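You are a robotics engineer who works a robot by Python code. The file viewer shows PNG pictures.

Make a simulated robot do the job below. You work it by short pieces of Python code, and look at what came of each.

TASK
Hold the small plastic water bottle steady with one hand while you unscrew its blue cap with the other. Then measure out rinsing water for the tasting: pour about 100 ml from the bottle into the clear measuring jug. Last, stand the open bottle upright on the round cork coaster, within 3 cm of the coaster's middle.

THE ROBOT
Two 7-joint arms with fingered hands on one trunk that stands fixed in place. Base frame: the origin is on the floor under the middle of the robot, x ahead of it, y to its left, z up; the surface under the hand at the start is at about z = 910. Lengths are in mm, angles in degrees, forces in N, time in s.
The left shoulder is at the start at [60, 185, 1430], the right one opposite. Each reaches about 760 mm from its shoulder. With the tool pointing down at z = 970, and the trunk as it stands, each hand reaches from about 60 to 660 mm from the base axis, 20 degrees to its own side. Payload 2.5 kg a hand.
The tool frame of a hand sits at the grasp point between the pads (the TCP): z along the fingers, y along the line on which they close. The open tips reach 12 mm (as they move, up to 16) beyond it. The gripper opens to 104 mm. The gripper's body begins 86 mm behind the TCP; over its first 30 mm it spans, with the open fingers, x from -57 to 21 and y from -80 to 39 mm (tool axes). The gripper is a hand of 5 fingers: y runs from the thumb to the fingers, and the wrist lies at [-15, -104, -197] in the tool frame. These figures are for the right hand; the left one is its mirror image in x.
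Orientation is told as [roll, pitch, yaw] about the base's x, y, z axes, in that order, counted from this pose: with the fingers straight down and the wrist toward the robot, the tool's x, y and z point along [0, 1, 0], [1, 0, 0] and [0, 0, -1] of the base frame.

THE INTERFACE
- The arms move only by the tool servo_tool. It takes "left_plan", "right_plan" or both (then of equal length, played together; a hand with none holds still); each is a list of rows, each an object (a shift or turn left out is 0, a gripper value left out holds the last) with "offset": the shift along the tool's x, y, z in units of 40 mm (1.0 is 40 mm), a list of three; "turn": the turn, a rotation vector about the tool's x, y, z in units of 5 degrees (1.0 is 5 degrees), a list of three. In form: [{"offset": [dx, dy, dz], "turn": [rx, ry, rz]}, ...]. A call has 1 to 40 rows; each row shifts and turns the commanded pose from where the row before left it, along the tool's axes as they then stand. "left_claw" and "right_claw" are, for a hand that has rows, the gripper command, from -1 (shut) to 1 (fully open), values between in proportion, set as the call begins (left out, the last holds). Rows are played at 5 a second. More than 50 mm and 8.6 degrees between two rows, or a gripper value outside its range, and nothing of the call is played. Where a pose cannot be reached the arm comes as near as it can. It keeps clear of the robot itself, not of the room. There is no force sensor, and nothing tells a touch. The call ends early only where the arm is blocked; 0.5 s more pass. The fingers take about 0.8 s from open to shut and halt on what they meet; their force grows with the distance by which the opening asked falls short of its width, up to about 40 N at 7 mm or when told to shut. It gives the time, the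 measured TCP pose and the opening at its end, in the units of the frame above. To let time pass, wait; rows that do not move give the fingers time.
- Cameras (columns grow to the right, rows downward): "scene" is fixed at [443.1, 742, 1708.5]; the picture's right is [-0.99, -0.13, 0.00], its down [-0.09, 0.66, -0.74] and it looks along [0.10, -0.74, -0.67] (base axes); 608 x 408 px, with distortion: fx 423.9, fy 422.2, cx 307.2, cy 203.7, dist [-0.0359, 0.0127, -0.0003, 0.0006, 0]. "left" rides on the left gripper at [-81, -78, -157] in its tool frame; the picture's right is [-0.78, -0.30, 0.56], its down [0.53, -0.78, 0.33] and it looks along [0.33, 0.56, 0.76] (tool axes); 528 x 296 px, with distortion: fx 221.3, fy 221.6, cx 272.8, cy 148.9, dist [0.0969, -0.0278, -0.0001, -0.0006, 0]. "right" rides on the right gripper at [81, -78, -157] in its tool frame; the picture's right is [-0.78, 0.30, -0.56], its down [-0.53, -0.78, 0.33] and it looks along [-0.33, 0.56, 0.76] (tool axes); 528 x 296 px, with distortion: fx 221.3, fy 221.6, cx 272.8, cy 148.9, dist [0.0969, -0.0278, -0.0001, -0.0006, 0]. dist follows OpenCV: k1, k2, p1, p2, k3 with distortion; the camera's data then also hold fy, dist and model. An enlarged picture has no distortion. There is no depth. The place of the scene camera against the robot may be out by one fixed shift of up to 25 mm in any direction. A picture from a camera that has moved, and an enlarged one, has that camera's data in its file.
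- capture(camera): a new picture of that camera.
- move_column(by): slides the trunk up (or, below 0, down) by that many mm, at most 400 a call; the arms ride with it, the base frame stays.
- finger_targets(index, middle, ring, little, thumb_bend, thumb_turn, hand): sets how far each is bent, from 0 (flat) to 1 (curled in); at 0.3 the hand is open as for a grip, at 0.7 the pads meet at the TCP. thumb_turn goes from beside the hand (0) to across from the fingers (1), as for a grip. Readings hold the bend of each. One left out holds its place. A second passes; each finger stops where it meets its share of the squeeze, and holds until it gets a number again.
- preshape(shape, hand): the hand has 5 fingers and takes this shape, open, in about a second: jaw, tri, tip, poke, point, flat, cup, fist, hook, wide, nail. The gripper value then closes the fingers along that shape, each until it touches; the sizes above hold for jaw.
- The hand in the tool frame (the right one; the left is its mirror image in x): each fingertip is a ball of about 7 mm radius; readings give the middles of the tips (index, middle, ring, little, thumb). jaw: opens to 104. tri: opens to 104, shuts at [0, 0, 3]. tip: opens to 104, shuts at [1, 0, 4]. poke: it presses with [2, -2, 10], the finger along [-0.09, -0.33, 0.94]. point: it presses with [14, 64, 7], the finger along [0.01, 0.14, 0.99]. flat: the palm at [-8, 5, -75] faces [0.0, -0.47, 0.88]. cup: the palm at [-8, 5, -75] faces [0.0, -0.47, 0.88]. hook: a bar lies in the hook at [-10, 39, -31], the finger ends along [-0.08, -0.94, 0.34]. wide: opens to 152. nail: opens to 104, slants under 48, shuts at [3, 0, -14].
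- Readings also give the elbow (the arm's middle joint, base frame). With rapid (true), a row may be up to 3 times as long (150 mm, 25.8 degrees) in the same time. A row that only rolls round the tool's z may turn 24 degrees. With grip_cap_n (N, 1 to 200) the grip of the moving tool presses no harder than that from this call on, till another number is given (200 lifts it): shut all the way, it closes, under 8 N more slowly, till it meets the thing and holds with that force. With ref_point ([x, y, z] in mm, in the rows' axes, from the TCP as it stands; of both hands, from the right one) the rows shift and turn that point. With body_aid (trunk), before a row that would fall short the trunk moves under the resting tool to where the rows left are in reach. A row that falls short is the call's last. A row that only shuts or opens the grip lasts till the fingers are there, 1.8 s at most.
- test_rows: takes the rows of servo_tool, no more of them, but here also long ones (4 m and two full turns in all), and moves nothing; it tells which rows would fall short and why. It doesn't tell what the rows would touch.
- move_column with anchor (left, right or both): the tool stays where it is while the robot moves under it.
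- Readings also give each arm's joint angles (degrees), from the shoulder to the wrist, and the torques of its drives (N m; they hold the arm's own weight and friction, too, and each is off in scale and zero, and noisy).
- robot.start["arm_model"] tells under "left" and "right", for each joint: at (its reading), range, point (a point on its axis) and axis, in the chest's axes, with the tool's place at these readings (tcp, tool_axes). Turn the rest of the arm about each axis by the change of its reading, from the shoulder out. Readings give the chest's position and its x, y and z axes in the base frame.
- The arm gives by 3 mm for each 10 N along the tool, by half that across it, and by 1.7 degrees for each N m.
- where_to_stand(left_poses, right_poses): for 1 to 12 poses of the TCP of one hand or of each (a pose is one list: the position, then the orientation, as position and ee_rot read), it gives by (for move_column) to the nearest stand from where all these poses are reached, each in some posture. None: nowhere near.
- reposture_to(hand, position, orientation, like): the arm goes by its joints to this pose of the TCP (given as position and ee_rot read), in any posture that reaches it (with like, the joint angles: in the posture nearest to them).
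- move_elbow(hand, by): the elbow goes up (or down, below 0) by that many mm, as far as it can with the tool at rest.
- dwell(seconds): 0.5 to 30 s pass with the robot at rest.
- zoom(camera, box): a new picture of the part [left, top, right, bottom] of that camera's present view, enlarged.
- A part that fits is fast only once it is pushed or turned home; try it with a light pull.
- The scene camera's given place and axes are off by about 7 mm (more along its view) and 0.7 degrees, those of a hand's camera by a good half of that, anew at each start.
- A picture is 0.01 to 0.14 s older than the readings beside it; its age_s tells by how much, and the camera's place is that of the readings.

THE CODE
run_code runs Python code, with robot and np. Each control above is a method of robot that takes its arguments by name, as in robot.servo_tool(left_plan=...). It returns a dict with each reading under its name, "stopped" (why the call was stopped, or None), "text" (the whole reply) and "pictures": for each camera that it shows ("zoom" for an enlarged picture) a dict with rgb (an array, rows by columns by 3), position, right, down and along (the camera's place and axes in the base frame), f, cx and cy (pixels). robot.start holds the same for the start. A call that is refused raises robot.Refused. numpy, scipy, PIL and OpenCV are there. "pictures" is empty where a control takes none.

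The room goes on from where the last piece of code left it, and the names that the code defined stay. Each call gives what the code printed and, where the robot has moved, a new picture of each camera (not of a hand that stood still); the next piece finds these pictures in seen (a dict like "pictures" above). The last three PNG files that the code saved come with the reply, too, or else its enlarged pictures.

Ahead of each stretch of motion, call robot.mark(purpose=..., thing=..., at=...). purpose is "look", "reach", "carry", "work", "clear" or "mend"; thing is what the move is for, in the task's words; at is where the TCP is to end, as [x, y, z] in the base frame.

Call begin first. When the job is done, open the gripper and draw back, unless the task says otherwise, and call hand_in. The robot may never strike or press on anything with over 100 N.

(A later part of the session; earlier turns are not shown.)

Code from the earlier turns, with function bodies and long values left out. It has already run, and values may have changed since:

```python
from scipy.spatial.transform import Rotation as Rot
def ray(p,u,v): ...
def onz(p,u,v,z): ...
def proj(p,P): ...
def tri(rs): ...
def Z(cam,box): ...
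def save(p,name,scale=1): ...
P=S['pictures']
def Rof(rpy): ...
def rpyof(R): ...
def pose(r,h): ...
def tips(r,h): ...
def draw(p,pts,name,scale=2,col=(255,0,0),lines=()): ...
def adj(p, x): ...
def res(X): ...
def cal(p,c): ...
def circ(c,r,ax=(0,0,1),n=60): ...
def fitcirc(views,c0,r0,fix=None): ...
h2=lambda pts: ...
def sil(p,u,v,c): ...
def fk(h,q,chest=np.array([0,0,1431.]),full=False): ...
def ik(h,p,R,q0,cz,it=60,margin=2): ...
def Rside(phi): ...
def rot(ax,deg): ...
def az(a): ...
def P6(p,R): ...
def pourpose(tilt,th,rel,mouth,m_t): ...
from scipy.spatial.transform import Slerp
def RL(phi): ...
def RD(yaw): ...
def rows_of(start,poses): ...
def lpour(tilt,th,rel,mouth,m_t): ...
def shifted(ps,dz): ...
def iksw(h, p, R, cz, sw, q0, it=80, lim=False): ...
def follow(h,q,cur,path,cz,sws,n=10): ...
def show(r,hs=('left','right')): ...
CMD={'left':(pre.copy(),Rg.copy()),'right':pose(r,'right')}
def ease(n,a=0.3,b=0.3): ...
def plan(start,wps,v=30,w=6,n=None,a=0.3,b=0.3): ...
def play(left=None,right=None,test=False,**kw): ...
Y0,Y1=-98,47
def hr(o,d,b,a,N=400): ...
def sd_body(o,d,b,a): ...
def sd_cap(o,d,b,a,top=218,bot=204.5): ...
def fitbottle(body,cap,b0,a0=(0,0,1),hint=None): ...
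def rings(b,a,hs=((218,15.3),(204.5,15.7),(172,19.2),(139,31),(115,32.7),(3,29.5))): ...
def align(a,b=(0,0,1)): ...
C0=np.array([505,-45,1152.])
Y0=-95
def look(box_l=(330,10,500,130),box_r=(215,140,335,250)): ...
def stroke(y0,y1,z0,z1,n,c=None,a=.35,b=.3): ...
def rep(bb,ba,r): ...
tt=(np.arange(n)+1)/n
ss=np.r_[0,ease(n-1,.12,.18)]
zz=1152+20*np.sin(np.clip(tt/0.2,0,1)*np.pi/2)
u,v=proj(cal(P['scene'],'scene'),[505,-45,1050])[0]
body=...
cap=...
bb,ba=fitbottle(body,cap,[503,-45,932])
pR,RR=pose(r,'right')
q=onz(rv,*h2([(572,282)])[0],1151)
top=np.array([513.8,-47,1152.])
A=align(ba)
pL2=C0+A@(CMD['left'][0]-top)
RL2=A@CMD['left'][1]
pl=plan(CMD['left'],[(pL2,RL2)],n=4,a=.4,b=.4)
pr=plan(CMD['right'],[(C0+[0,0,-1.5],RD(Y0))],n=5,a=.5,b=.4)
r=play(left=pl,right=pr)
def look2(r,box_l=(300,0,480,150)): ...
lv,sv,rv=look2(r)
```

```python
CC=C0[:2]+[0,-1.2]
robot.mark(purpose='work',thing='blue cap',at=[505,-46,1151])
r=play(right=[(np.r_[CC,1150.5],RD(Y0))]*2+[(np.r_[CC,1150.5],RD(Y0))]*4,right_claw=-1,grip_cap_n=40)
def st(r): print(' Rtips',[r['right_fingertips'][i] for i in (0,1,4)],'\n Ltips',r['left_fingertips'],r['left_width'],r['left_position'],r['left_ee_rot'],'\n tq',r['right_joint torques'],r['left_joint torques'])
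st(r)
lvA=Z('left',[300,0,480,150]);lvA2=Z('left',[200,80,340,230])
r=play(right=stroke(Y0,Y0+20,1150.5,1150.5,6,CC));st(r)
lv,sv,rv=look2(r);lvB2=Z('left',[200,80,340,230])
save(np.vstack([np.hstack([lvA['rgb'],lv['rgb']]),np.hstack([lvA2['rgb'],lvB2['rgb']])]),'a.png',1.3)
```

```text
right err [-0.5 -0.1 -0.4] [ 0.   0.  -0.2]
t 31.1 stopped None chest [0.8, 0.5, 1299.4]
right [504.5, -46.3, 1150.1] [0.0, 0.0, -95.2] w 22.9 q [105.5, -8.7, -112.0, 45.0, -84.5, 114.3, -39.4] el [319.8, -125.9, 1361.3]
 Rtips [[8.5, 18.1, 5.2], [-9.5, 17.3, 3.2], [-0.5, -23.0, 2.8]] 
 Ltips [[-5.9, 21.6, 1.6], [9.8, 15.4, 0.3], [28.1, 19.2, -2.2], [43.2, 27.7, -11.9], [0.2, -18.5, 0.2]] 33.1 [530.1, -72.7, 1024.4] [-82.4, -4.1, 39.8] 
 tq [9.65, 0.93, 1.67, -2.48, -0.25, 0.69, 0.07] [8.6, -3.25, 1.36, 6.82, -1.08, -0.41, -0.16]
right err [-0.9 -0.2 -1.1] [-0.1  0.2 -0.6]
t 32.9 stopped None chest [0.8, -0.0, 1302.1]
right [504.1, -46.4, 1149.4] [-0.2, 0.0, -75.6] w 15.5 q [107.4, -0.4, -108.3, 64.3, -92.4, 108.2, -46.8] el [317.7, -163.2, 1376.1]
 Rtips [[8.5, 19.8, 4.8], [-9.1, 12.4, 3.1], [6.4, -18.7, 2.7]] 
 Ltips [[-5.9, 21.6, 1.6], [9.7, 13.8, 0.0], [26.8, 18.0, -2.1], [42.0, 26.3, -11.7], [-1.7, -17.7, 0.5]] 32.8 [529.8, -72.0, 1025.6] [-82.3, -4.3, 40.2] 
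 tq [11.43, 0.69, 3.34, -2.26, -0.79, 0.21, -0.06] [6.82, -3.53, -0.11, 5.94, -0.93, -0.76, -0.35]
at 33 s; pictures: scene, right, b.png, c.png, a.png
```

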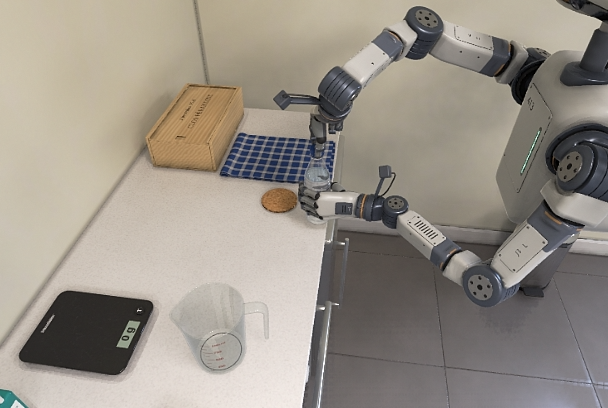

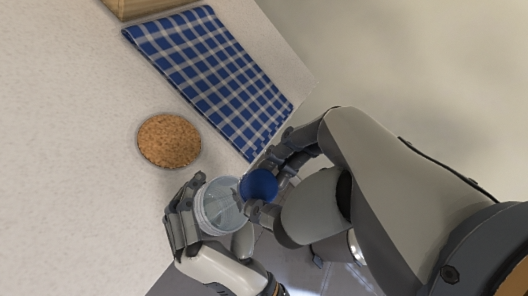

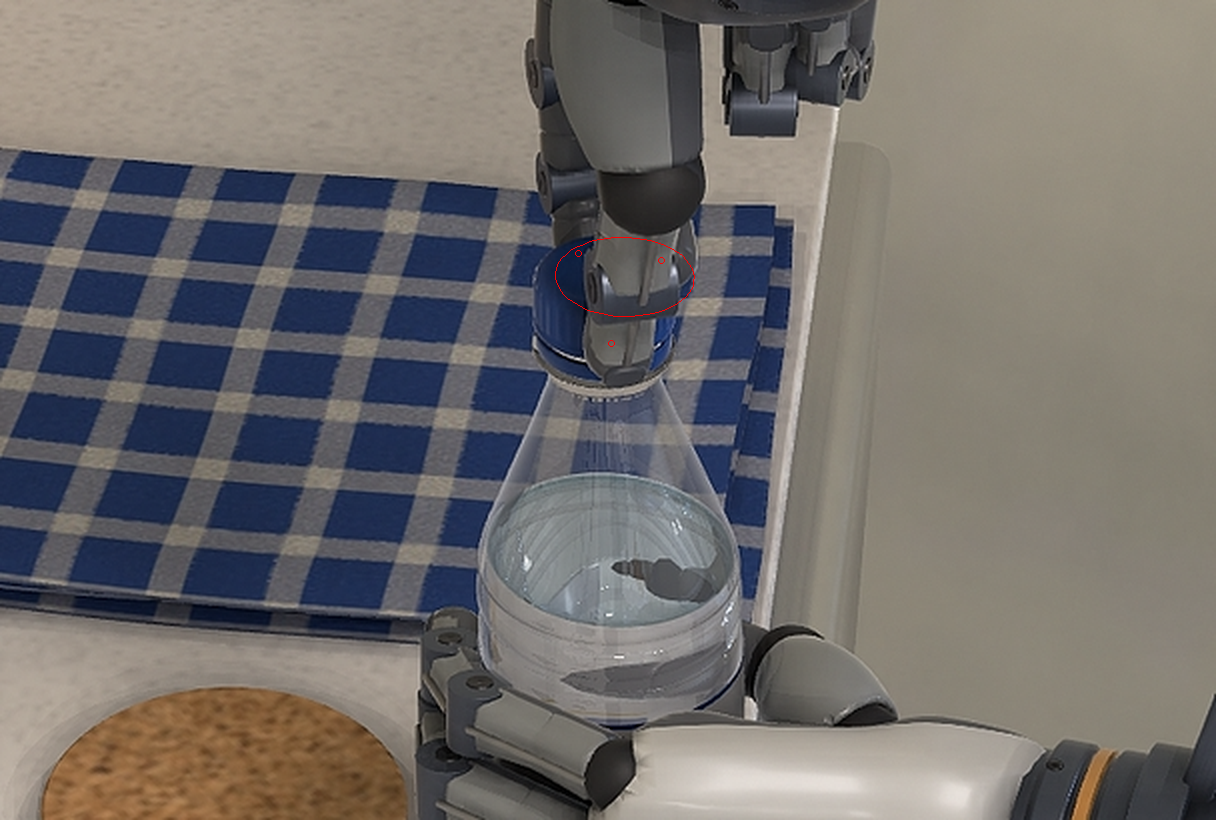

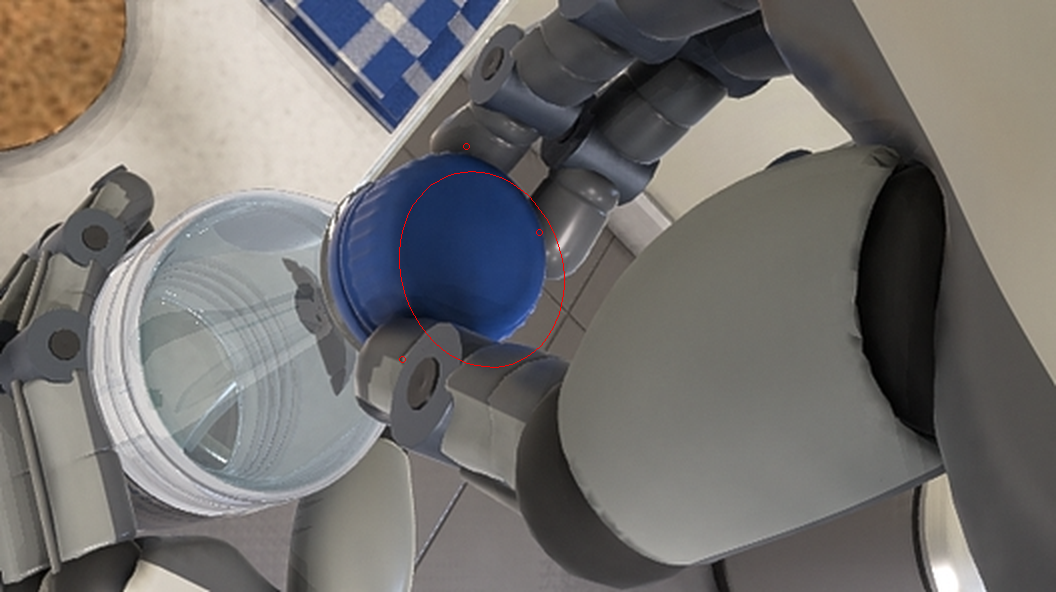

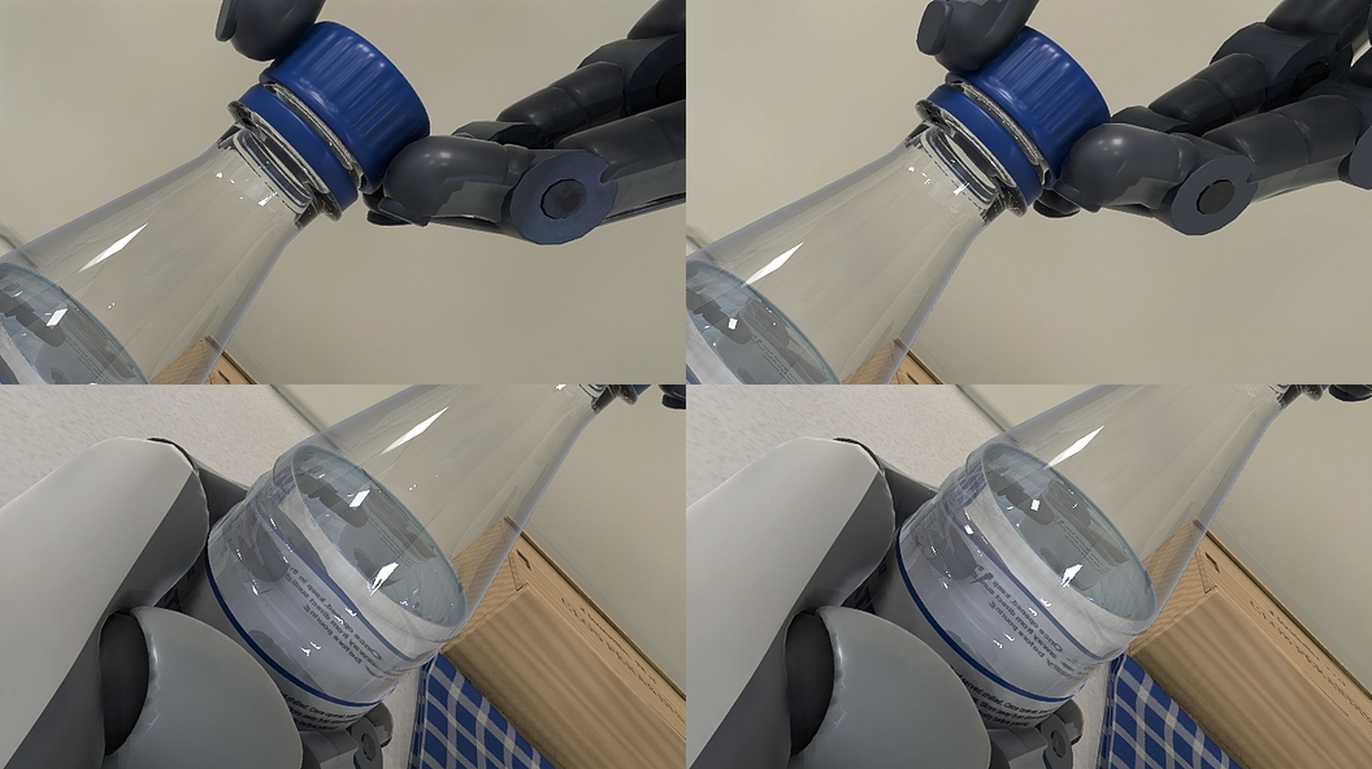

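```python
print(r['right_bend'],r['left_bend'])
r=play(right=stroke(Y0+20,Y0+30,1150.5,1150.5,4,CC));st(r);print(r['right_bend'],r['left_bend'])
lvA=lv;lvA2=lvB2
lv,sv,rv=look2(r);lvB2=Z('left',[200,80,340,230])
save(np.vstack([np.hstack([lvA['rgb'],lv['rgb']]),np.hstack([lvA2['rgb'],lvB2['rgb']])]),'a.png',1.3)
```

```text
[0.59, 0.67, 1.0, 1.0, 0.6, 0.98] [0.6, 0.68, 0.64, 0.57, 0.55, 1.0]
right err [ 1.7 -4.6 -1.1] [-0.2  0.  -0.5]
t 34.2 stopped None chest [0.7, -0.1, 1302.1]
right [506.7, -50.8, 1149.4] [-0.1, -0.2, -65.5] w 8.7 q [108.8, 3.7, -108.5, 72.5, -95.5, 103.9, -51.9] el [317.1, -182.2, 1381.8]
 Rtips [[7.2, 1.9, 0.3], [-8.9, 12.8, 3.1], [-4.4, 14.0, -11.0]] 
 Ltips [[-5.4, 20.9, 2.5], [11.2, 14.4, -0.3], [27.4, 18.4, -1.4], [41.4, 26.2, -13.5], [-4.2, -17.8, -0.1]] 32.7 [529.4, -69.2, 1027.7] [-83.8, -3.5, 40.2] 
 tq [11.28, -3.44, 5.31, -0.72, 0.12, -1.0, 0.03] [7.0, -4.44, -2.19, 5.23, -1.53, -1.9, -1.29]
[0.72, 0.66, 1.0, 1.0, 0.73, 1.0] [0.61, 0.67, 0.63, 0.58, 0.56, 0.99]
at 34 s; pictures: scene, right, left, b.png, c.png, a.png
```

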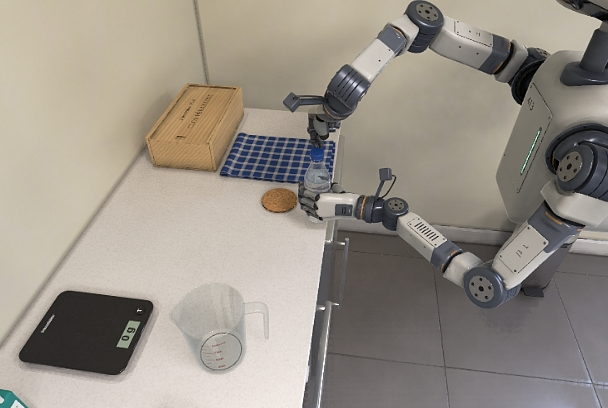

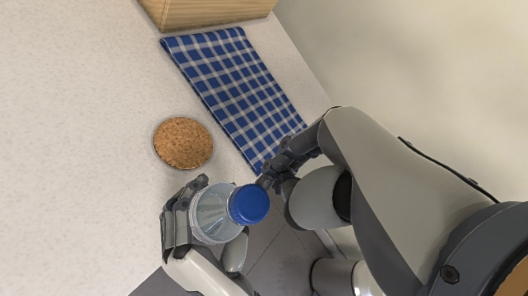

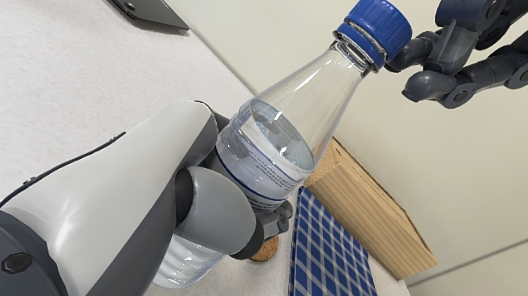

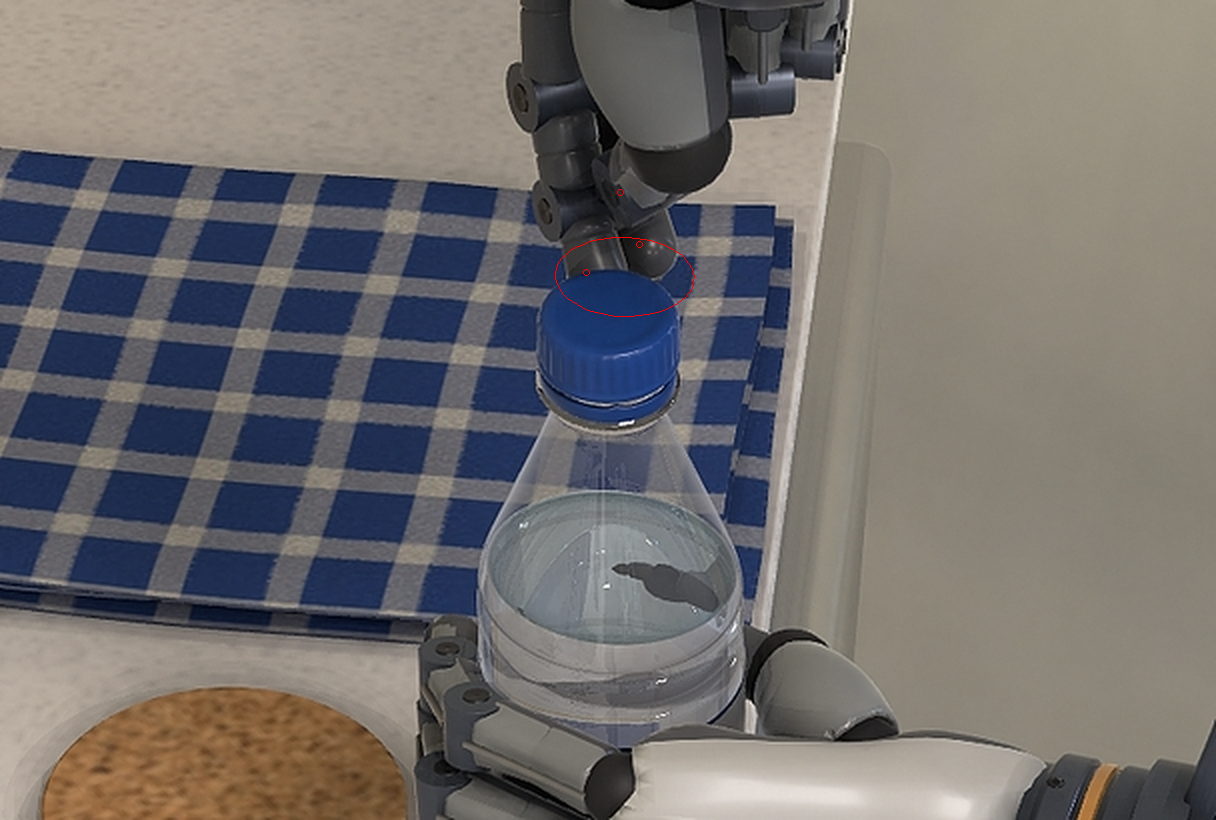

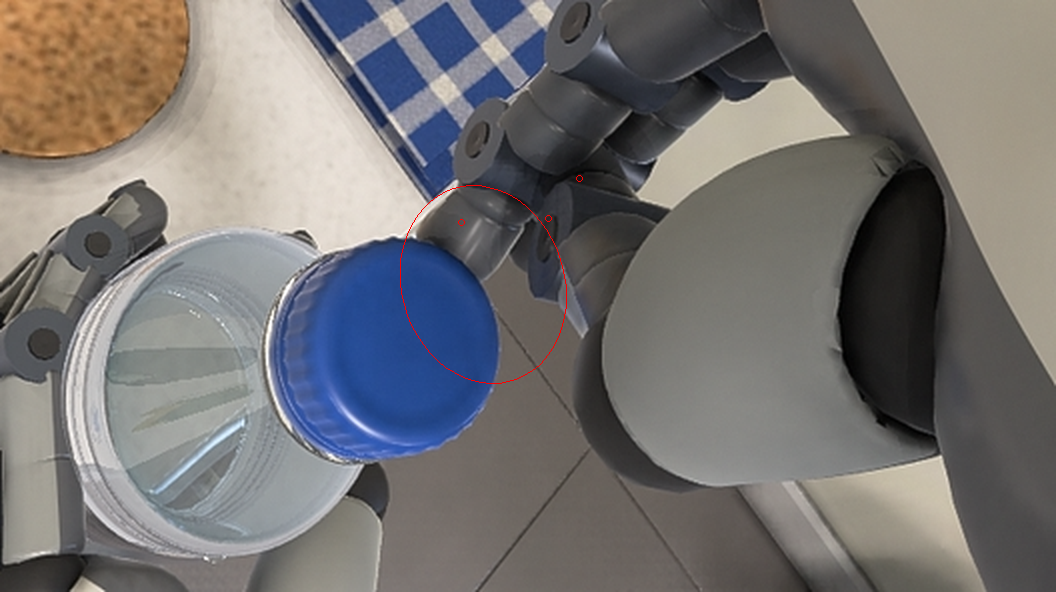

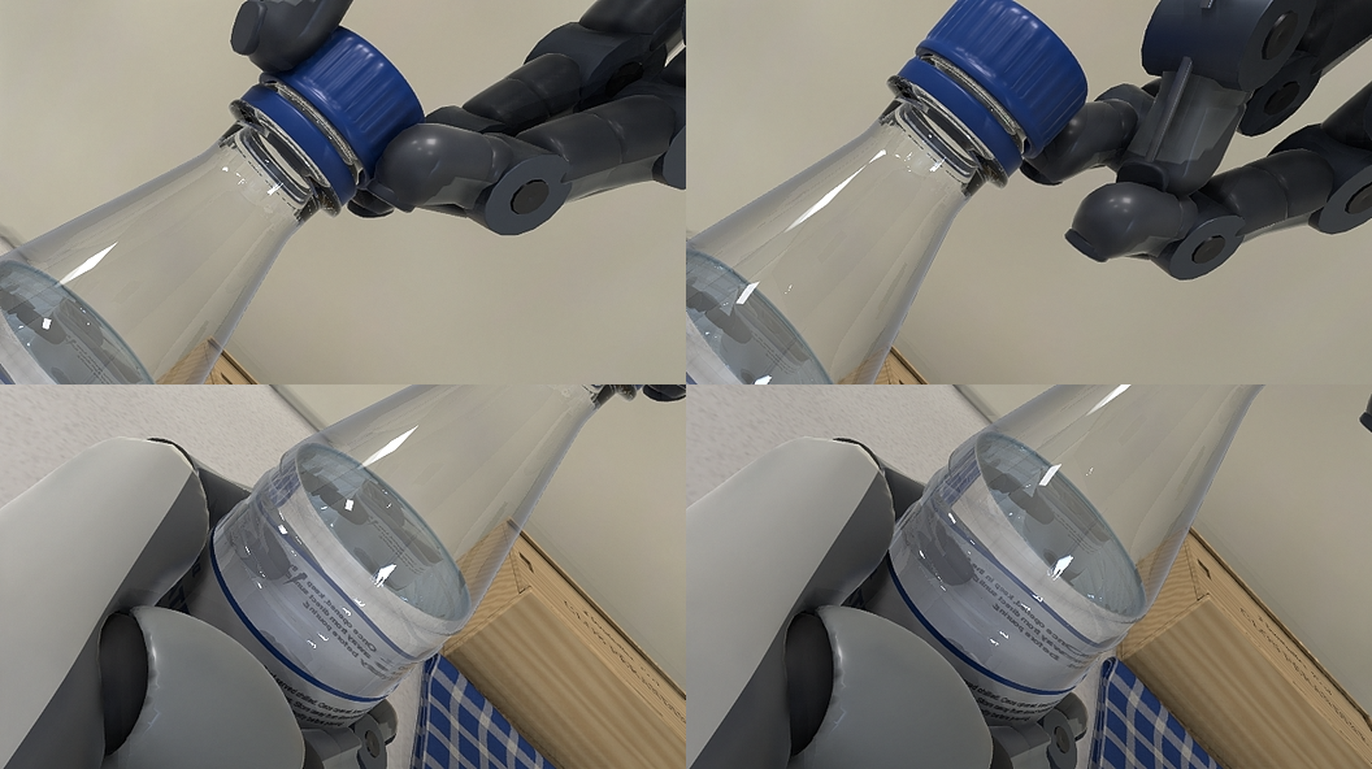

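```python
robot.mark(purpose='mend',thing='blue cap',at=[505,-45,1170])
p0,Ra=CMD['right']
r=play(right=[(p0+6*Ra[:,1]+[0,0,4],Ra),(p0+9*Ra[:,1]+[0,0,13],RD(Y0+28)),(p0+7*Ra[:,1]+[0,0,19],RD(Y0+24))])
r=play(right=plan(CMD['right'],[(np.r_[CC,1169],RD(Y0+4))],n=5),right_claw=0.15,grip_cap_n=200);st(r)
lv=cal(Z('left',[140,0,470,296]),'left');rv=cal(Z('right',[160,130,320,250]),'right')
u,v=proj(cal(P['scene'],'scene'),[505,-45,1050])[0];sv=cal(Z('scene',[int(u-60),int(v-50),int(u+60),int(v+45)]),'scene')
for p,nm in((lv,'a.png'),(sv,'b.png'),(rv,'c.png')): draw(p,tips(r,'right')[[0,1,4]],nm,2,lines=rings(C0-[0,0,218],np.array([0,0,1.])))
```

```text
right err [-0.9  0.2  0.2] [ 0.2 -0.  -0. ]
t 35.5 stopped None chest [0.7, -0.0, 1302.1]
right [507.1, -52.3, 1169.7] [0.1, 0.2, -71.0] w 0.0 q [110.0, 2.2, -107.4, 67.4, -93.1, 107.5, -51.1] el [314.7, -173.7, 1386.7]
right err [0.  0.5 0.9] [-0.2  0.   0.1]
t 36.9 stopped None chest [0.1, -0.5, 1300.9]
right [505.0, -45.7, 1169.9] [0.0, -0.2, -90.9] w 60.3 q [107.4, -7.2, -109.3, 47.9, -87.0, 115.3, -42.6] el [312.7, -132.7, 1373.1]
 Rtips [[8.7, 36.9, 4.5], [-9.9, 37.0, 4.6], [0.3, -38.4, 3.6]] 
 Ltips [[-5.4, 20.9, 2.5], [11.2, 14.4, -0.3], [27.4, 18.4, -1.4], [43.4, 28.4, -13.6], [0.5, -18.0, -0.2]] 32.4 [528.1, -73.9, 1025.8] [-82.5, -4.7, 39.7] 
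 tq [10.12, 0.91, 2.2, -1.96, -0.32, 0.96, 0.08] [8.31, -3.59, 1.59, 6.58, -1.17, -0.21, -0.05]
at 37 s; pictures: scene, right, left, a.png, b.png, c.png
```

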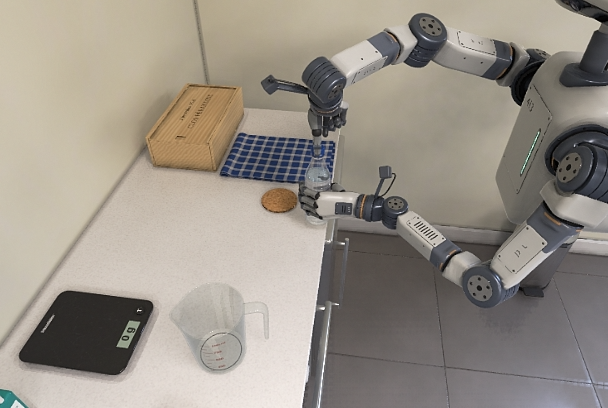

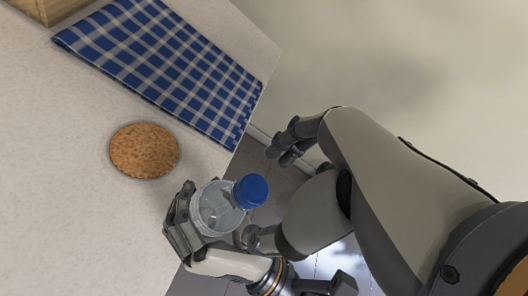

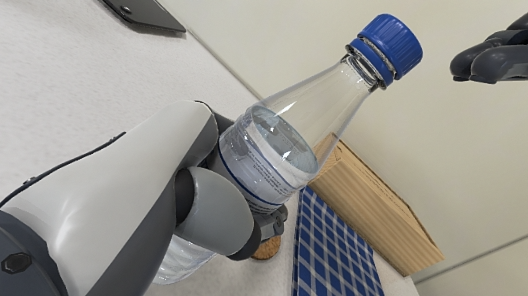

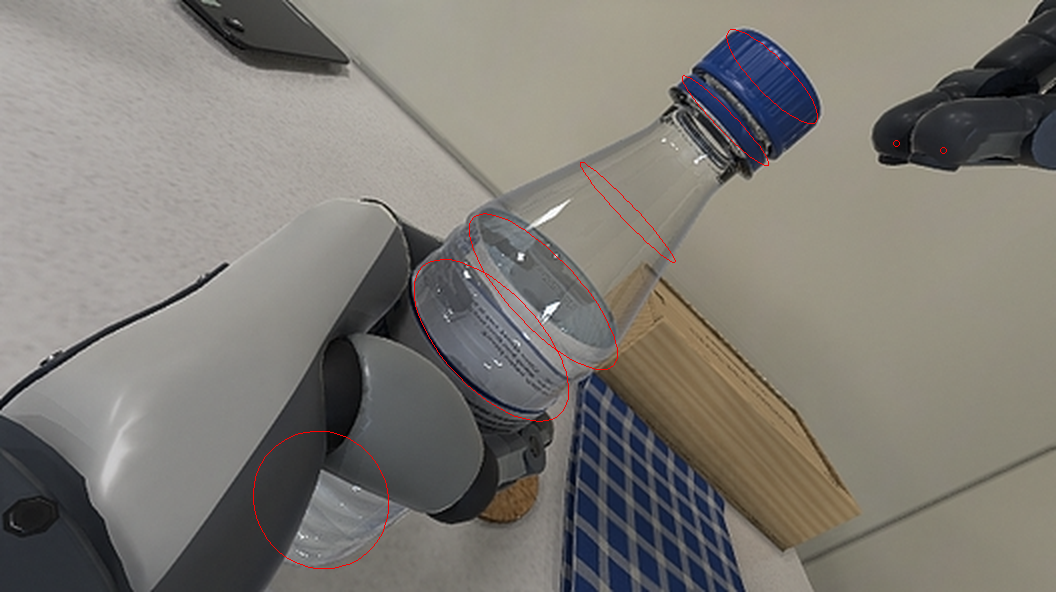

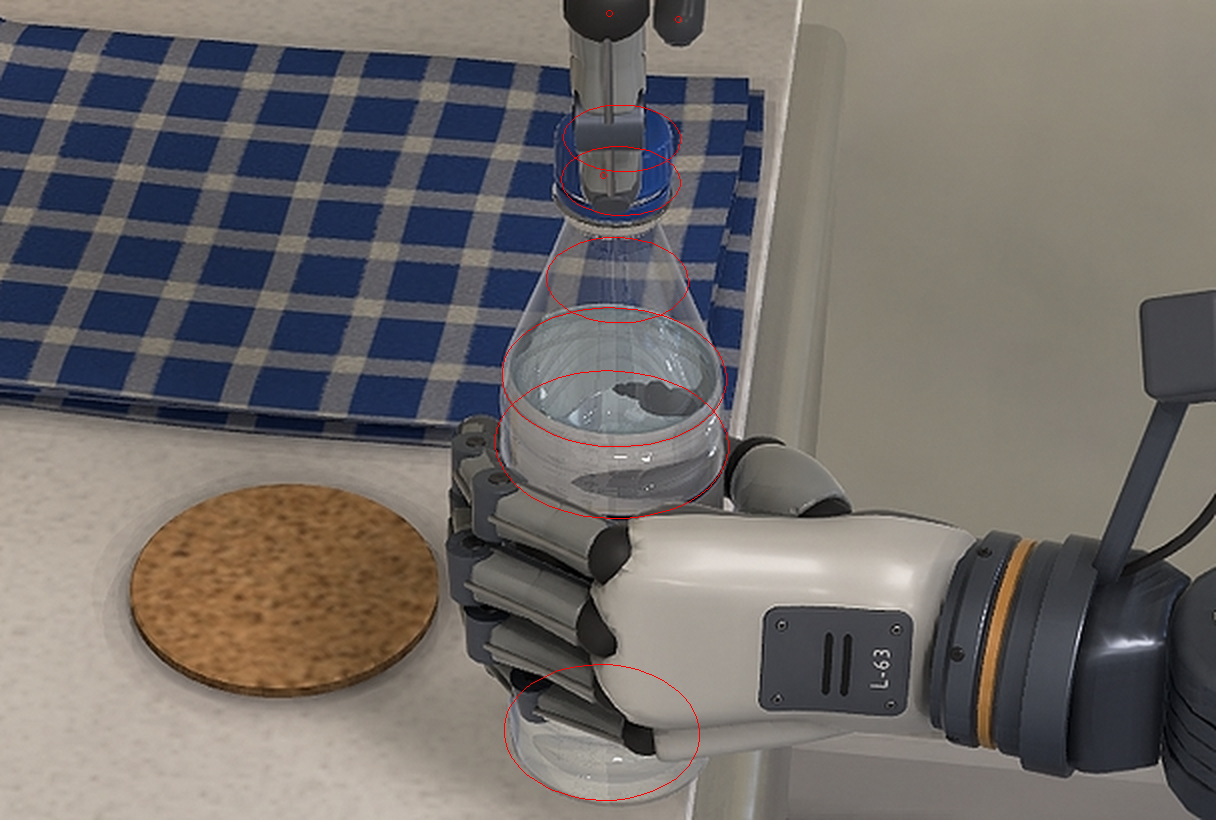

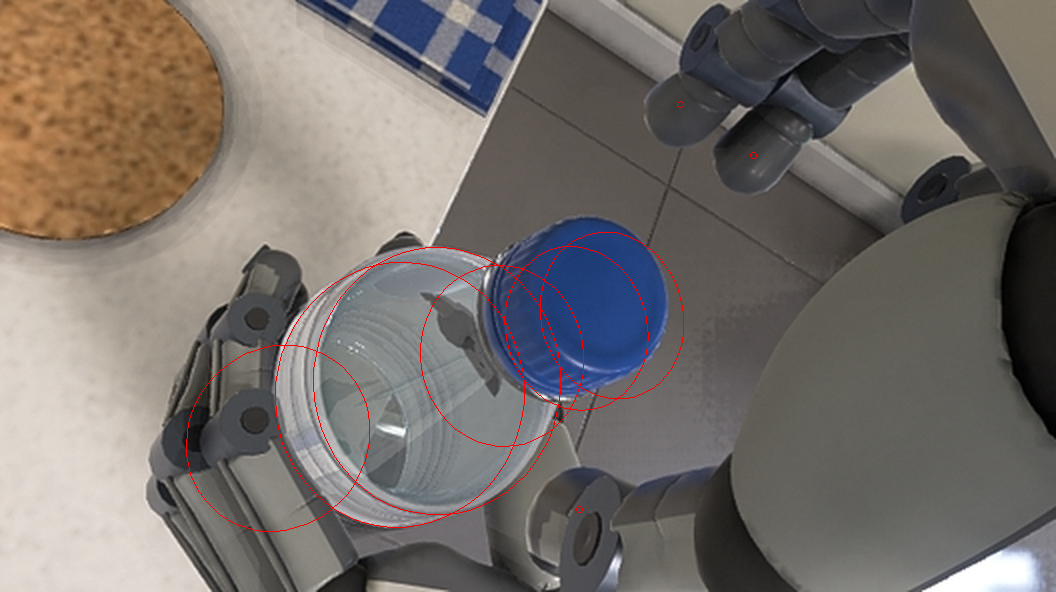

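```python
pR,RR=pose(r,'right')
q=onz(rv,*h2([(603,296)])[0],1150.5);print('cap by right cam',q.round(1),(q-pR).round(1))
CC=np.array([504.3,-47.3]);ZG=1147.5;YG=-91
r=play(right=plan(CMD['right'],[(np.r_[CC,ZG],RD(YG))],n=4,a=.4,b=.5))
r=robot.finger_targets(index=0.72,thumb_bend=0.72,hand='right');show(r);st(r);print(r['right_bend'])
lv,sv,rv=look2(r)
```

```text
cap by right cam [ 507.8  -47.5 1150.5] [  2.8  -1.8 -19.4]
right err [ 0.5  0.9 -1.6] [-0.1  0.   0.1]
t 38.3 stopped None chest [0.8, 1.0, 1298.4]
right [504.8, -46.4, 1145.9] [0.0, -0.1, -90.9] w 60.3 q [104.4, -6.1, -107.9, 50.2, -89.7, 114.5, -40.3] el [322.2, -137.9, 1359.0]
t 39.5 stopped None chest [0.8, 1.0, 1298.4]
left [527.8, -76.1, 1025.1] [-81.8, -5.1, 39.9] w 32.1 q [15.8, 6.7, -50.3, 86.3, 113.9, 36.9, -15.9] el [146.9, 203.3, 1045.6]
right [504.5, -45.6, 1147.0] [0.1, 0.0, -90.9] w 23.7 q [104.4, -6.4, -107.8, 49.9, -89.6, 114.4, -40.3] el [319.4, -134.3, 1358.9]
 Rtips [[7.2, 33.2, 7.0], [-9.9, 37.0, 4.6], [1.1, -5.3, 3.2]] 
 Ltips [[-5.3, 19.6, 1.5], [11.1, 13.1, 0.0], [26.4, 16.1, -3.0], [43.4, 25.8, -12.5], [0.7, -18.0, -0.1]] 32.1 [527.8, -76.1, 1025.1] [-81.8, -5.1, 39.9] 
 tq [9.46, 2.7, 1.26, -2.88, -0.71, 1.84, -0.03] [8.94, -2.43, 3.29, 6.48, -0.83, 0.61, 0.57]
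[0.48, 0.47, 0.95, 0.97, 0.75, 1.0]
at 39 s; pictures: scene, right, a.png, b.png, c.png
```

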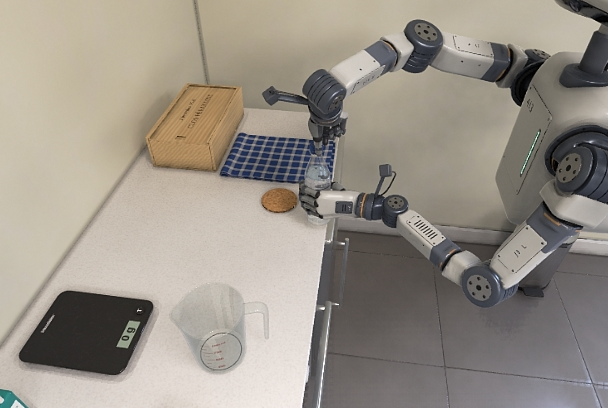

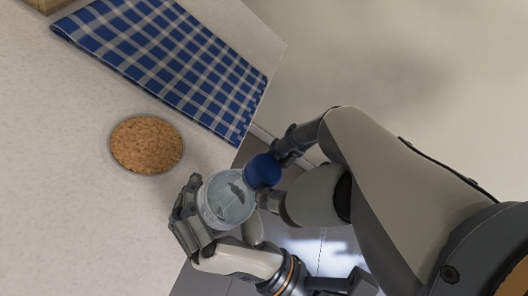

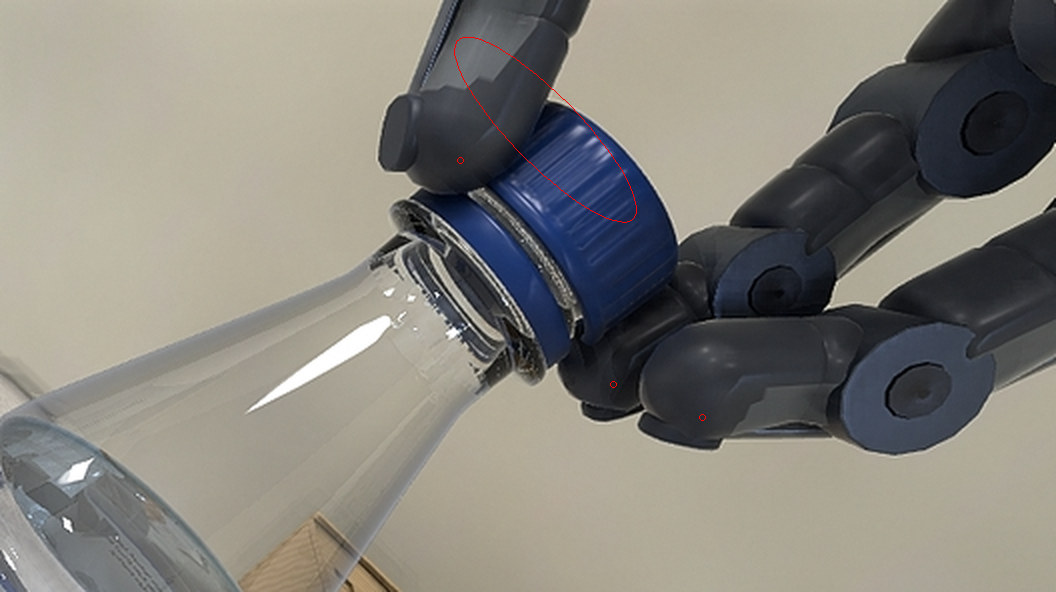

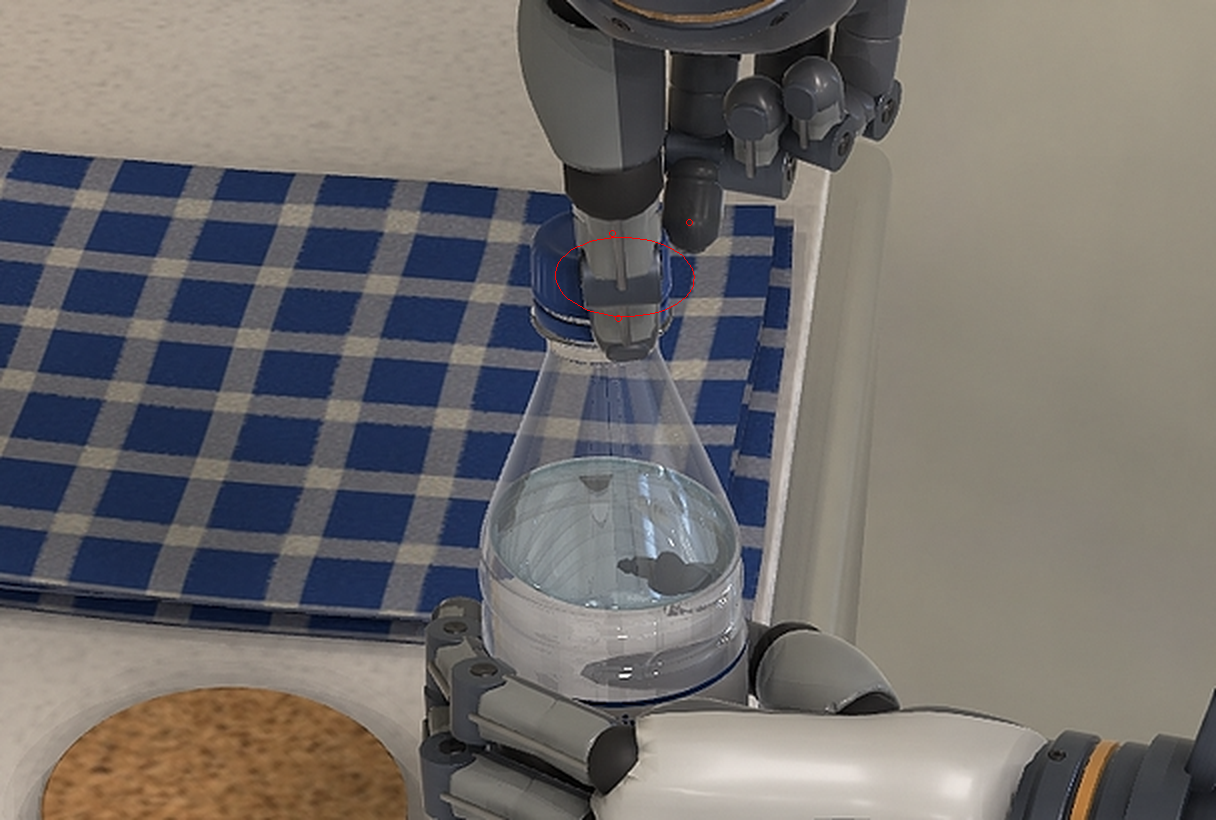

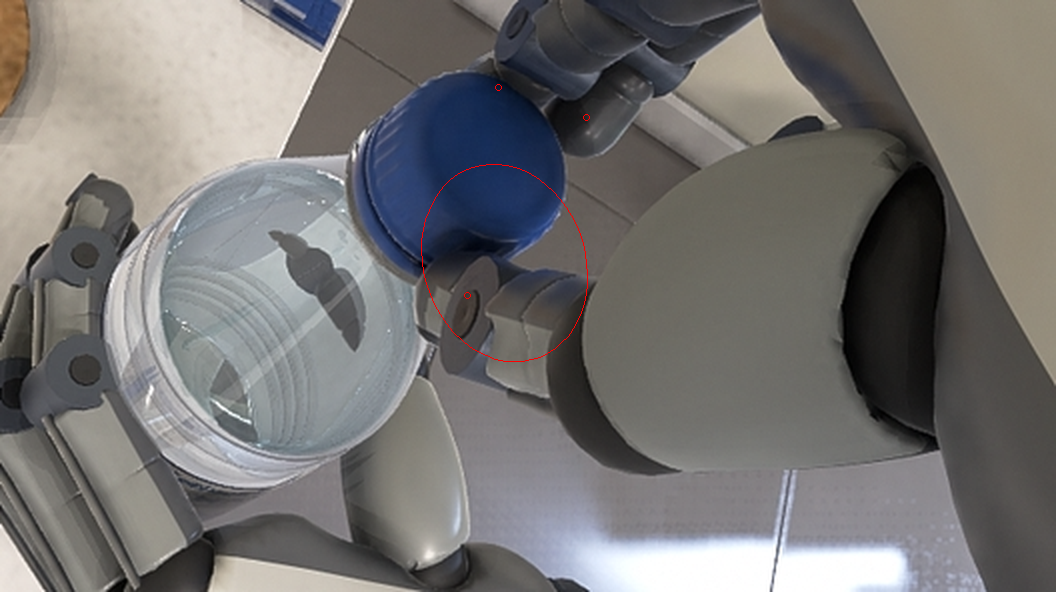

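```python
def wristM(h,q,tau):
    T,RT,pts,axs=fk(h,q,full=True);M=np.linalg.solve(axs[4:7],np.array(tau[4:7]));return M,RT,T-pts[5],axs,pts,T
D=[([88,37,-61.4,99.6,-119.5,97.1,-127.1],[9.25,.13,3.56,.46,-.49,-.23,.06]),
([107.4,-7.2,-109.3,47.9,-87,115.3,-42.6],[10.12,.91,2.2,-1.96,-.32,.96,.08]),
([105.5,-8.7,-112,45,-84.5,114.3,-39.4],[9.65,.93,1.67,-2.48,-.25,.69,.07]),
([107.4,-0.4,-108.3,64.3,-92.4,108.2,-46.8],[11.43,.69,3.34,-2.26,-.79,.21,-.06]),
([108.8,3.7,-108.5,72.5,-95.5,103.9,-51.9],[11.28,-3.44,5.31,-0.72,0.12,-1.0,0.03]),
([104.4,-6.4,-107.8,49.9,-89.6,114.4,-40.3],[9.46,2.7,1.26,-2.88,-0.71,1.84,-0.03])]
Ms=[]
for q,tau in D:
    M,RT,rr,*_=wristM('right',q,tau);Ms.append(RT.T@M)
for M in Ms:
    d=M-(Ms[0]+Ms[2])/2;rr=np.array([15,104,201])/1000
    Tz=d@rr/rr[2];Fy=-d[0]/rr[2];Fx=d[1]/rr[2];print(M.round(2),'Tz',round(Tz,2),'F',round(Fx,1),round(Fy,1))
qL=[15.7,7.1,-50.1,86.3,114.1,36.3,-14.8];T,RT,pts,axs=fk('left',qL,np.array([0,0,1300.]),True)
Jm=np.hstack([np.cross(axs,(C0-pts)/1000),axs[:,2:3]]);W=1/np.array([.5,.5,.4,.4,.1,.1,.08])
t0=(np.array([8.6,-3.25,1.36,6.82,-1.08,-0.41,-0.16])+[8.31,-3.59,1.59,6.58,-1.17,-0.21,-0.05])/2
for tau in ([6.82,-3.53,-0.11,5.94,-0.93,-0.76,-0.35],[7.0,-4.44,-2.19,5.23,-1.53,-1.9,-1.29],[8.94,-2.43,3.29,6.48,-0.83,0.61,0.57]):
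    x=np.linalg.lstsq(Jm*W[:,None],(np.array(tau)-t0)*W,rcond=None)[0];print('on bottle F,Tz',(-x).round(2))
print(np.sqrt(np.diag(np.linalg.inv((Jm*W[:,None]).T@(Jm*W[:,None])))).round(2))
```

```text
[-0.53 -0.05  0.11] Tz -0.01 F 0.3 -0.4
[-0.92 -0.28  0.31] Tz 0.04 F -0.9 1.6
[-0.69 -0.16  0.21] Tz 0.01 F -0.3 0.4
[-0.76  0.31 -0.31] Tz -0.27 F 2.0 0.8
[ 0.72  0.58 -0.4 ] Tz -0.11 F 3.4 -6.6
[-1.92 -0.49  0.33] Tz -0.13 F -1.9 6.5
on bottle F,Tz [1.03 1.22 3.13 0.27]
on bottle F,Tz [0.39 8.49 3.52 0.16]
on bottle F,Tz [-0.14 -4.76 -0.55 -0.1 ]
[1.34 0.78 0.62 0.15]
at 39 s; pictures: none, as the robot has not moved
```

```python
CAP=np.array([507.5,-47.5,1144.])
pL,RLh=pose(r,'left');print('left cam',(pL+RLh@[-81,-78,-157]).round(),'left wrist',(pL+RLh@[15,-104,-197]).round())
def side(phi,c=CAP,tilt=0,zc=2.5,xc=0.5):
    R=Rside(phi)@rot([0,1,0],-tilt);return c-R@np.array([xc,0,zc]),R
qn=np.array(r['right_joint angles'])
for sw in (20,45,70,90):
    print('sw',sw)
    p,R=side(65);q,e,el=iksw('right',p,R,1300,sw,[30,30,-40,90,90,35,10],200)
    follow('right',q,(p,R),[side(f) for f in (65,85,105,125,135)],1300,[sw]*6,4)
print('cartesian way from here')
for sw in (30,60,90):
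    follow('right',qn.copy(),CMD['right'],[(np.r_[CC,1180],RD(-60)),side(65,CAP+[0,0,30],tilt=60),side(65,CAP+[0,0,20],tilt=30),side(65),side(95),side(125)],1300,[108,100,(100+sw)/2,sw,sw,sw,sw],10);print()
print(side(65,tilt=60)[1].round(2))
```

```text
left cam [ 369.  -21. 1120.] left wrist [ 321.    8. 1029.]
sw 20
  [ 506.  -50. 1144.] [   3.   16.  -12.  115.  220.   25. -110.] 0.0 [  94. -258. 1041.]
  [ 507.  -50. 1144.] [  13.   17.   -4.  100.  266.   45. -149.] 0.0 [ 138. -263. 1053.]
  [ 508.  -50. 1144.] [  29.   18.   -6.   76.  283.   68. -165.] 0.0 [ 201. -266. 1084.]
  [ 509.  -50. 1144.] [  51.   14.  -12.   39.  289.   92. -181.] 0.1 [ 278. -248. 1152.]
  [ 509.  -49. 1144.] [  68.    5.   47.   10.  222.  107. -196.] 11.7 [ 314. -224. 1214.]
sw 45
  [ 506.  -50. 1144.] [ 11.  36. -29. 115. 179.  17. -52.] 0.0 [ 121. -335. 1083.]
  [ 507.  -50. 1144.] [  18.   35.  -23.  100.  285.   26. -153.] 0.1 [ 147. -335. 1092.]
  [ 508.  -50. 1144.] [  34.   32.  -28.   76.  306.   53. -172.] 0.0 [ 204. -322. 1115.]
  [ 509.  -50. 1144.] [  55.   22.  -37.   39.  312.   84. -185.] 0.1 [ 278. -274. 1167.]
  [ 509.  -49. 1144.] [  67.    7.   16.    9.  254.  105. -194.] 11.7 [ 314. -225. 1214.]
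sw 70
  [ 506.  -50. 1144.] [ 31.  51. -57. 115. 139.  26.   4.] 0.0 [ 163. -385. 1149.]
  [ 507.  -50. 1144.] [ 33.  50. -50. 100. 163. -10. -17.] 0.0 [ 172. -383. 1153.]
  [ 508.  -50. 1144.] [ 46.  44. -56.  76. 157. -44.  -9.] 0.0 [ 217. -360. 1165.]
  [ 509.  -50. 1144.] [ 62.  27. -64.  39. 157. -80. -12.] 0.1 [ 284. -291. 1190.]
  [ 509.  -49. 1144.] [  67.   10.  -15.    9.  104. -103.  -14.] 11.7 [ 314. -226. 1215.]
sw 90
  [ 506.  -50. 1144.] [ 58.  56. -90. 115. 130.  38.  26.] 0.3 [ 202. -397. 1210.]
  [ 507.  -50. 1144.] [ 57.  57. -82. 100.  59.  17.  99.] 0.0 [ 199. -400. 1211.]
  [ 508.  -50. 1144.] [ 63.  48. -83.  76.   6.  42. 153.] 0.0 [ 235. -372. 1212.]
  [ 509.  -50. 1144.] [ 69.  28. -86.  39.  -3.  78. 161.] 0.1 [ 291. -296. 1213.]
  [ 509.  -49. 1144.] [ 69.  12. -53.   9. -39. 100. 164.] 11.7 [ 314. -225. 1215.]
cartesian way from here
  [ 504.  -47. 1180.] [ 104.    7.  -94.   75. -107.  113.  -59.] 0.2 [ 323. -197. 1364.]
  [ 507.  -49. 1176.] [  70.   35.  -58.  115. -138.   91.  -81.] 0.0 [ 280. -328. 1231.]
  [ 506.  -50. 1165.] [  25.   24.  -20.  125. -155.   69.  -95.] 0.0 [ 181. -290. 1082.]
  [ 506.  -50. 1144.] [   5.   24.  -18.  115. -151.   20.  -92.] 0.0 [ 102. -291. 1055.]
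  [ 508.  -50. 1144.] [  21.   25.  -12.   89.  -76.   49. -160.] 0.0 [ 168. -294. 1077.]
  [ 509.  -50. 1144.] [  53.   17.  -22.   38.  -62.   89. -182.] 0.0 [ 278. -259. 1157.]

  [ 504.  -47. 1180.] [ 104.    7.  -94.   75. -107.  113.  -59.] 0.2 [ 323. -197. 1364.]
  [ 507.  -49. 1176.] [  84.   40.  -75.  115. -131.   82.  -72.] 0.0 [ 278. -345. 1284.]
  [ 506.  -50. 1165.] [  41.   47.  -45.  125. -154.   57.  -68.] 0.0 [ 200. -371. 1163.]
  [ 506.  -50. 1144.] [  21.   46.  -44.  115. -210.   21.  -14.] 0.1 [ 145. -369. 1120.]
  [ 508.  -50. 1144.] [  32.   43.  -40.   89.  -41.   31. -177.] 0.0 [ 182. -360. 1134.]
  [ 509.  -50. 1144.] [  59.   25.  -53.   38.  -33.   81. -189.] 0.0 [ 281. -285. 1180.]

  [ 504.  -47. 1180.] [ 104.    7.  -94.   75. -107.  113.  -59.] 0.2 [ 323. -197. 1364.]
  [ 507.  -49. 1176.] [ 101.   42.  -94.  115. -125.   72.  -64.] 0.0 [ 272. -349. 1339.]
  [ 506.  -50. 1165.] [  81.   57.  -91.  125. -161.   47.  -36.] 0.0 [ 222. -400. 1274.]
  [ 506.  -50. 1144.] [  58.   56.  -90.  115. -230.   38.   27.] 0.0 [ 202. -397. 1210.]
  [ 508.  -50. 1144.] [  59.   53.  -82.   89. -340.   27.  139.] 0.0 [ 213. -390. 1212.]
  [ 509.  -50. 1144.] [  69.   28.  -86.   38. -363.   78.  161.] 0.0 [ 291. -296. 1213.]

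[[ 0.37  0.91  0.21]
 [ 0.78 -0.42  0.45]
 [ 0.5   0.   -0.87]]
at 39 s; pictures: none, as the robot has not moved
```

```python
def toside(f0,tl):
    ps,Rs=side(f0,tilt=tl);z=Rs[:,2]
    sl=Slerp([0,1],Rot.from_matrix([RD(-60),Rs]))
    wps=[(np.r_[CC,1178],RD(-80)),(np.r_[CC,1185]-5*az(f0),RD(-60)),(np.r_[CC,1183]-25*az(f0),sl(.5).as_matrix()),(ps-45*z+[0,0,8],Rs)]
    return wps,ps,Rs
for f0 in (55,65,75):
  for tl in (0,10):
    wps,ps,Rs=toside(f0,tl)
    pr=plan(CMD['right'],wps,n=24,a=.15,b=.2)+[(ps,Rs)]+[side(f,tilt=tl) for f in np.arange(f0+5,126,5)]
    t=robot.test_rows(right_plan=rows_of(CMD['right'],pr))['text'];print(f0,tl,len(pr),t.split('\n')[0])
```

```text
55 0 39 right hand would fall short: row 18, 19, 20, 21, 22, 23, 25 (row 18: joint 5 at its end (1 is at the shoulder); short by 3.0 mm and 3.0 degrees; another posture of the arm reaches the last pose; with body_aid the robot looks for a place from which the rows are in reach)
55 10 39 right hand would fall short: row 20, 21, 22, 25 (row 20: joint 5 at its end (1 is at the shoulder); short by 5.0 mm and 5.0 degrees; another posture of the arm reaches the last pose; with body_aid the robot looks for a place from which the rows are in reach)
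65 0 37 every row is in reach
65 10 37 every row is in reach
75 0 35 every row is in reach
75 10 35 every row is in reach
at 39 s; pictures: scene
```

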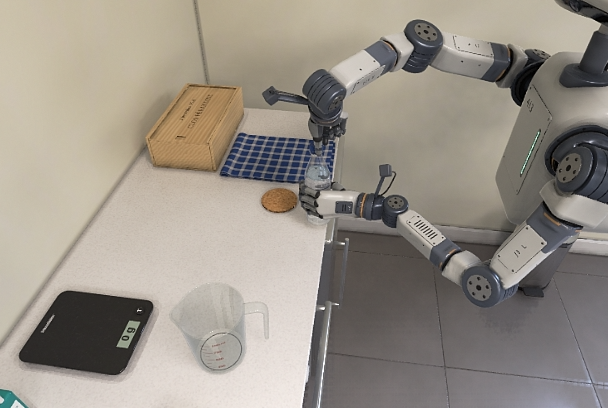

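```python
F0,TL=65,5
wps,ps,Rs=toside(F0,TL)
pr=[CMD['right']]+plan(CMD['right'],wps,n=24,a=.15,b=.2)
t=play(right=pr,test=True)
if 'short' not in t:
    robot.mark(purpose='mend',thing='blue cap',at=ps.round().tolist())
    r=play(right=pr,right_claw=0.3)
    r=robot.preshape(shape='tip',hand='right');print(r['right_fingertips'],r['right_bend']);st(r)
    lv=cal(Z('left',[280,0,528,150]),'left');rv=cal(Z('right',[160,110,360,250]),'right')
    u,v=proj(cal(P['scene'],'scene'),[490,-65,1120])[0];sv=cal(Z('scene',[int(u-60),int(v-45),int(u+60),int(v+45)]),'scene')
    for p,nm in((lv,'a.png'),(sv,'b.png'),(rv,'c.png')): draw(p,tips(r,'right'),nm,2,lines=rings(CAP+[0,0,6.7-218],np.array([0,0,1.]))[:2])
```

```text
25 rows: every row is in reach
right fingertips at the last pose, as now bent (base frame): [[520.0, -97.0, 1162.0], [522.0, -102.0, 1146.0], [457.0, -138.0, 1136.0], [453.0, -145.0, 1124.0], [484.0, -85.0, 1156.0]]
right err [-0.1  0.5 -1. ] [-0.   0.2  0.2]
t 46.9 stopped None chest [-0.1, 0.0, 1300.4]
right [487.4, -89.9, 1154.6] [84.9, 0.2, -24.8] w 69.0 q [5.7, 44.4, -20.3, 122.5, -161.1, 21.0, -67.5] el [96.2, -369.2, 1105.3]
[[-0.3, 56.1, 3.7], [-8.4, -4.4, -42.5], [-24.6, -6.6, -54.6], [-36.8, -9.0, -61.9], [1.0, -58.6, 0.9]] [0.31, 0.91, 0.95, 0.97, 0.35, 0.98]
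 Rtips [[-0.3, 56.1, 3.7], [-8.4, -4.4, -42.5], [1.0, -58.6, 0.9]] 
 Ltips [[-5.3, 19.6, 1.5], [10.1, 12.7, -1.2], [27.6, 15.8, -1.9], [42.2, 25.8, -12.7], [-0.2, -18.1, 0.6]] 32.8 [529.0, -73.1, 1025.6] [-82.6, -4.2, 39.8] 
 tq [5.39, 4.39, 2.81, 4.88, -0.14, -0.81, -0.01] [8.6, -3.0, 1.56, 6.75, -1.15, -0.2, -0.05]
at 49 s; pictures: scene, right, a.png, b.png, c.png
```

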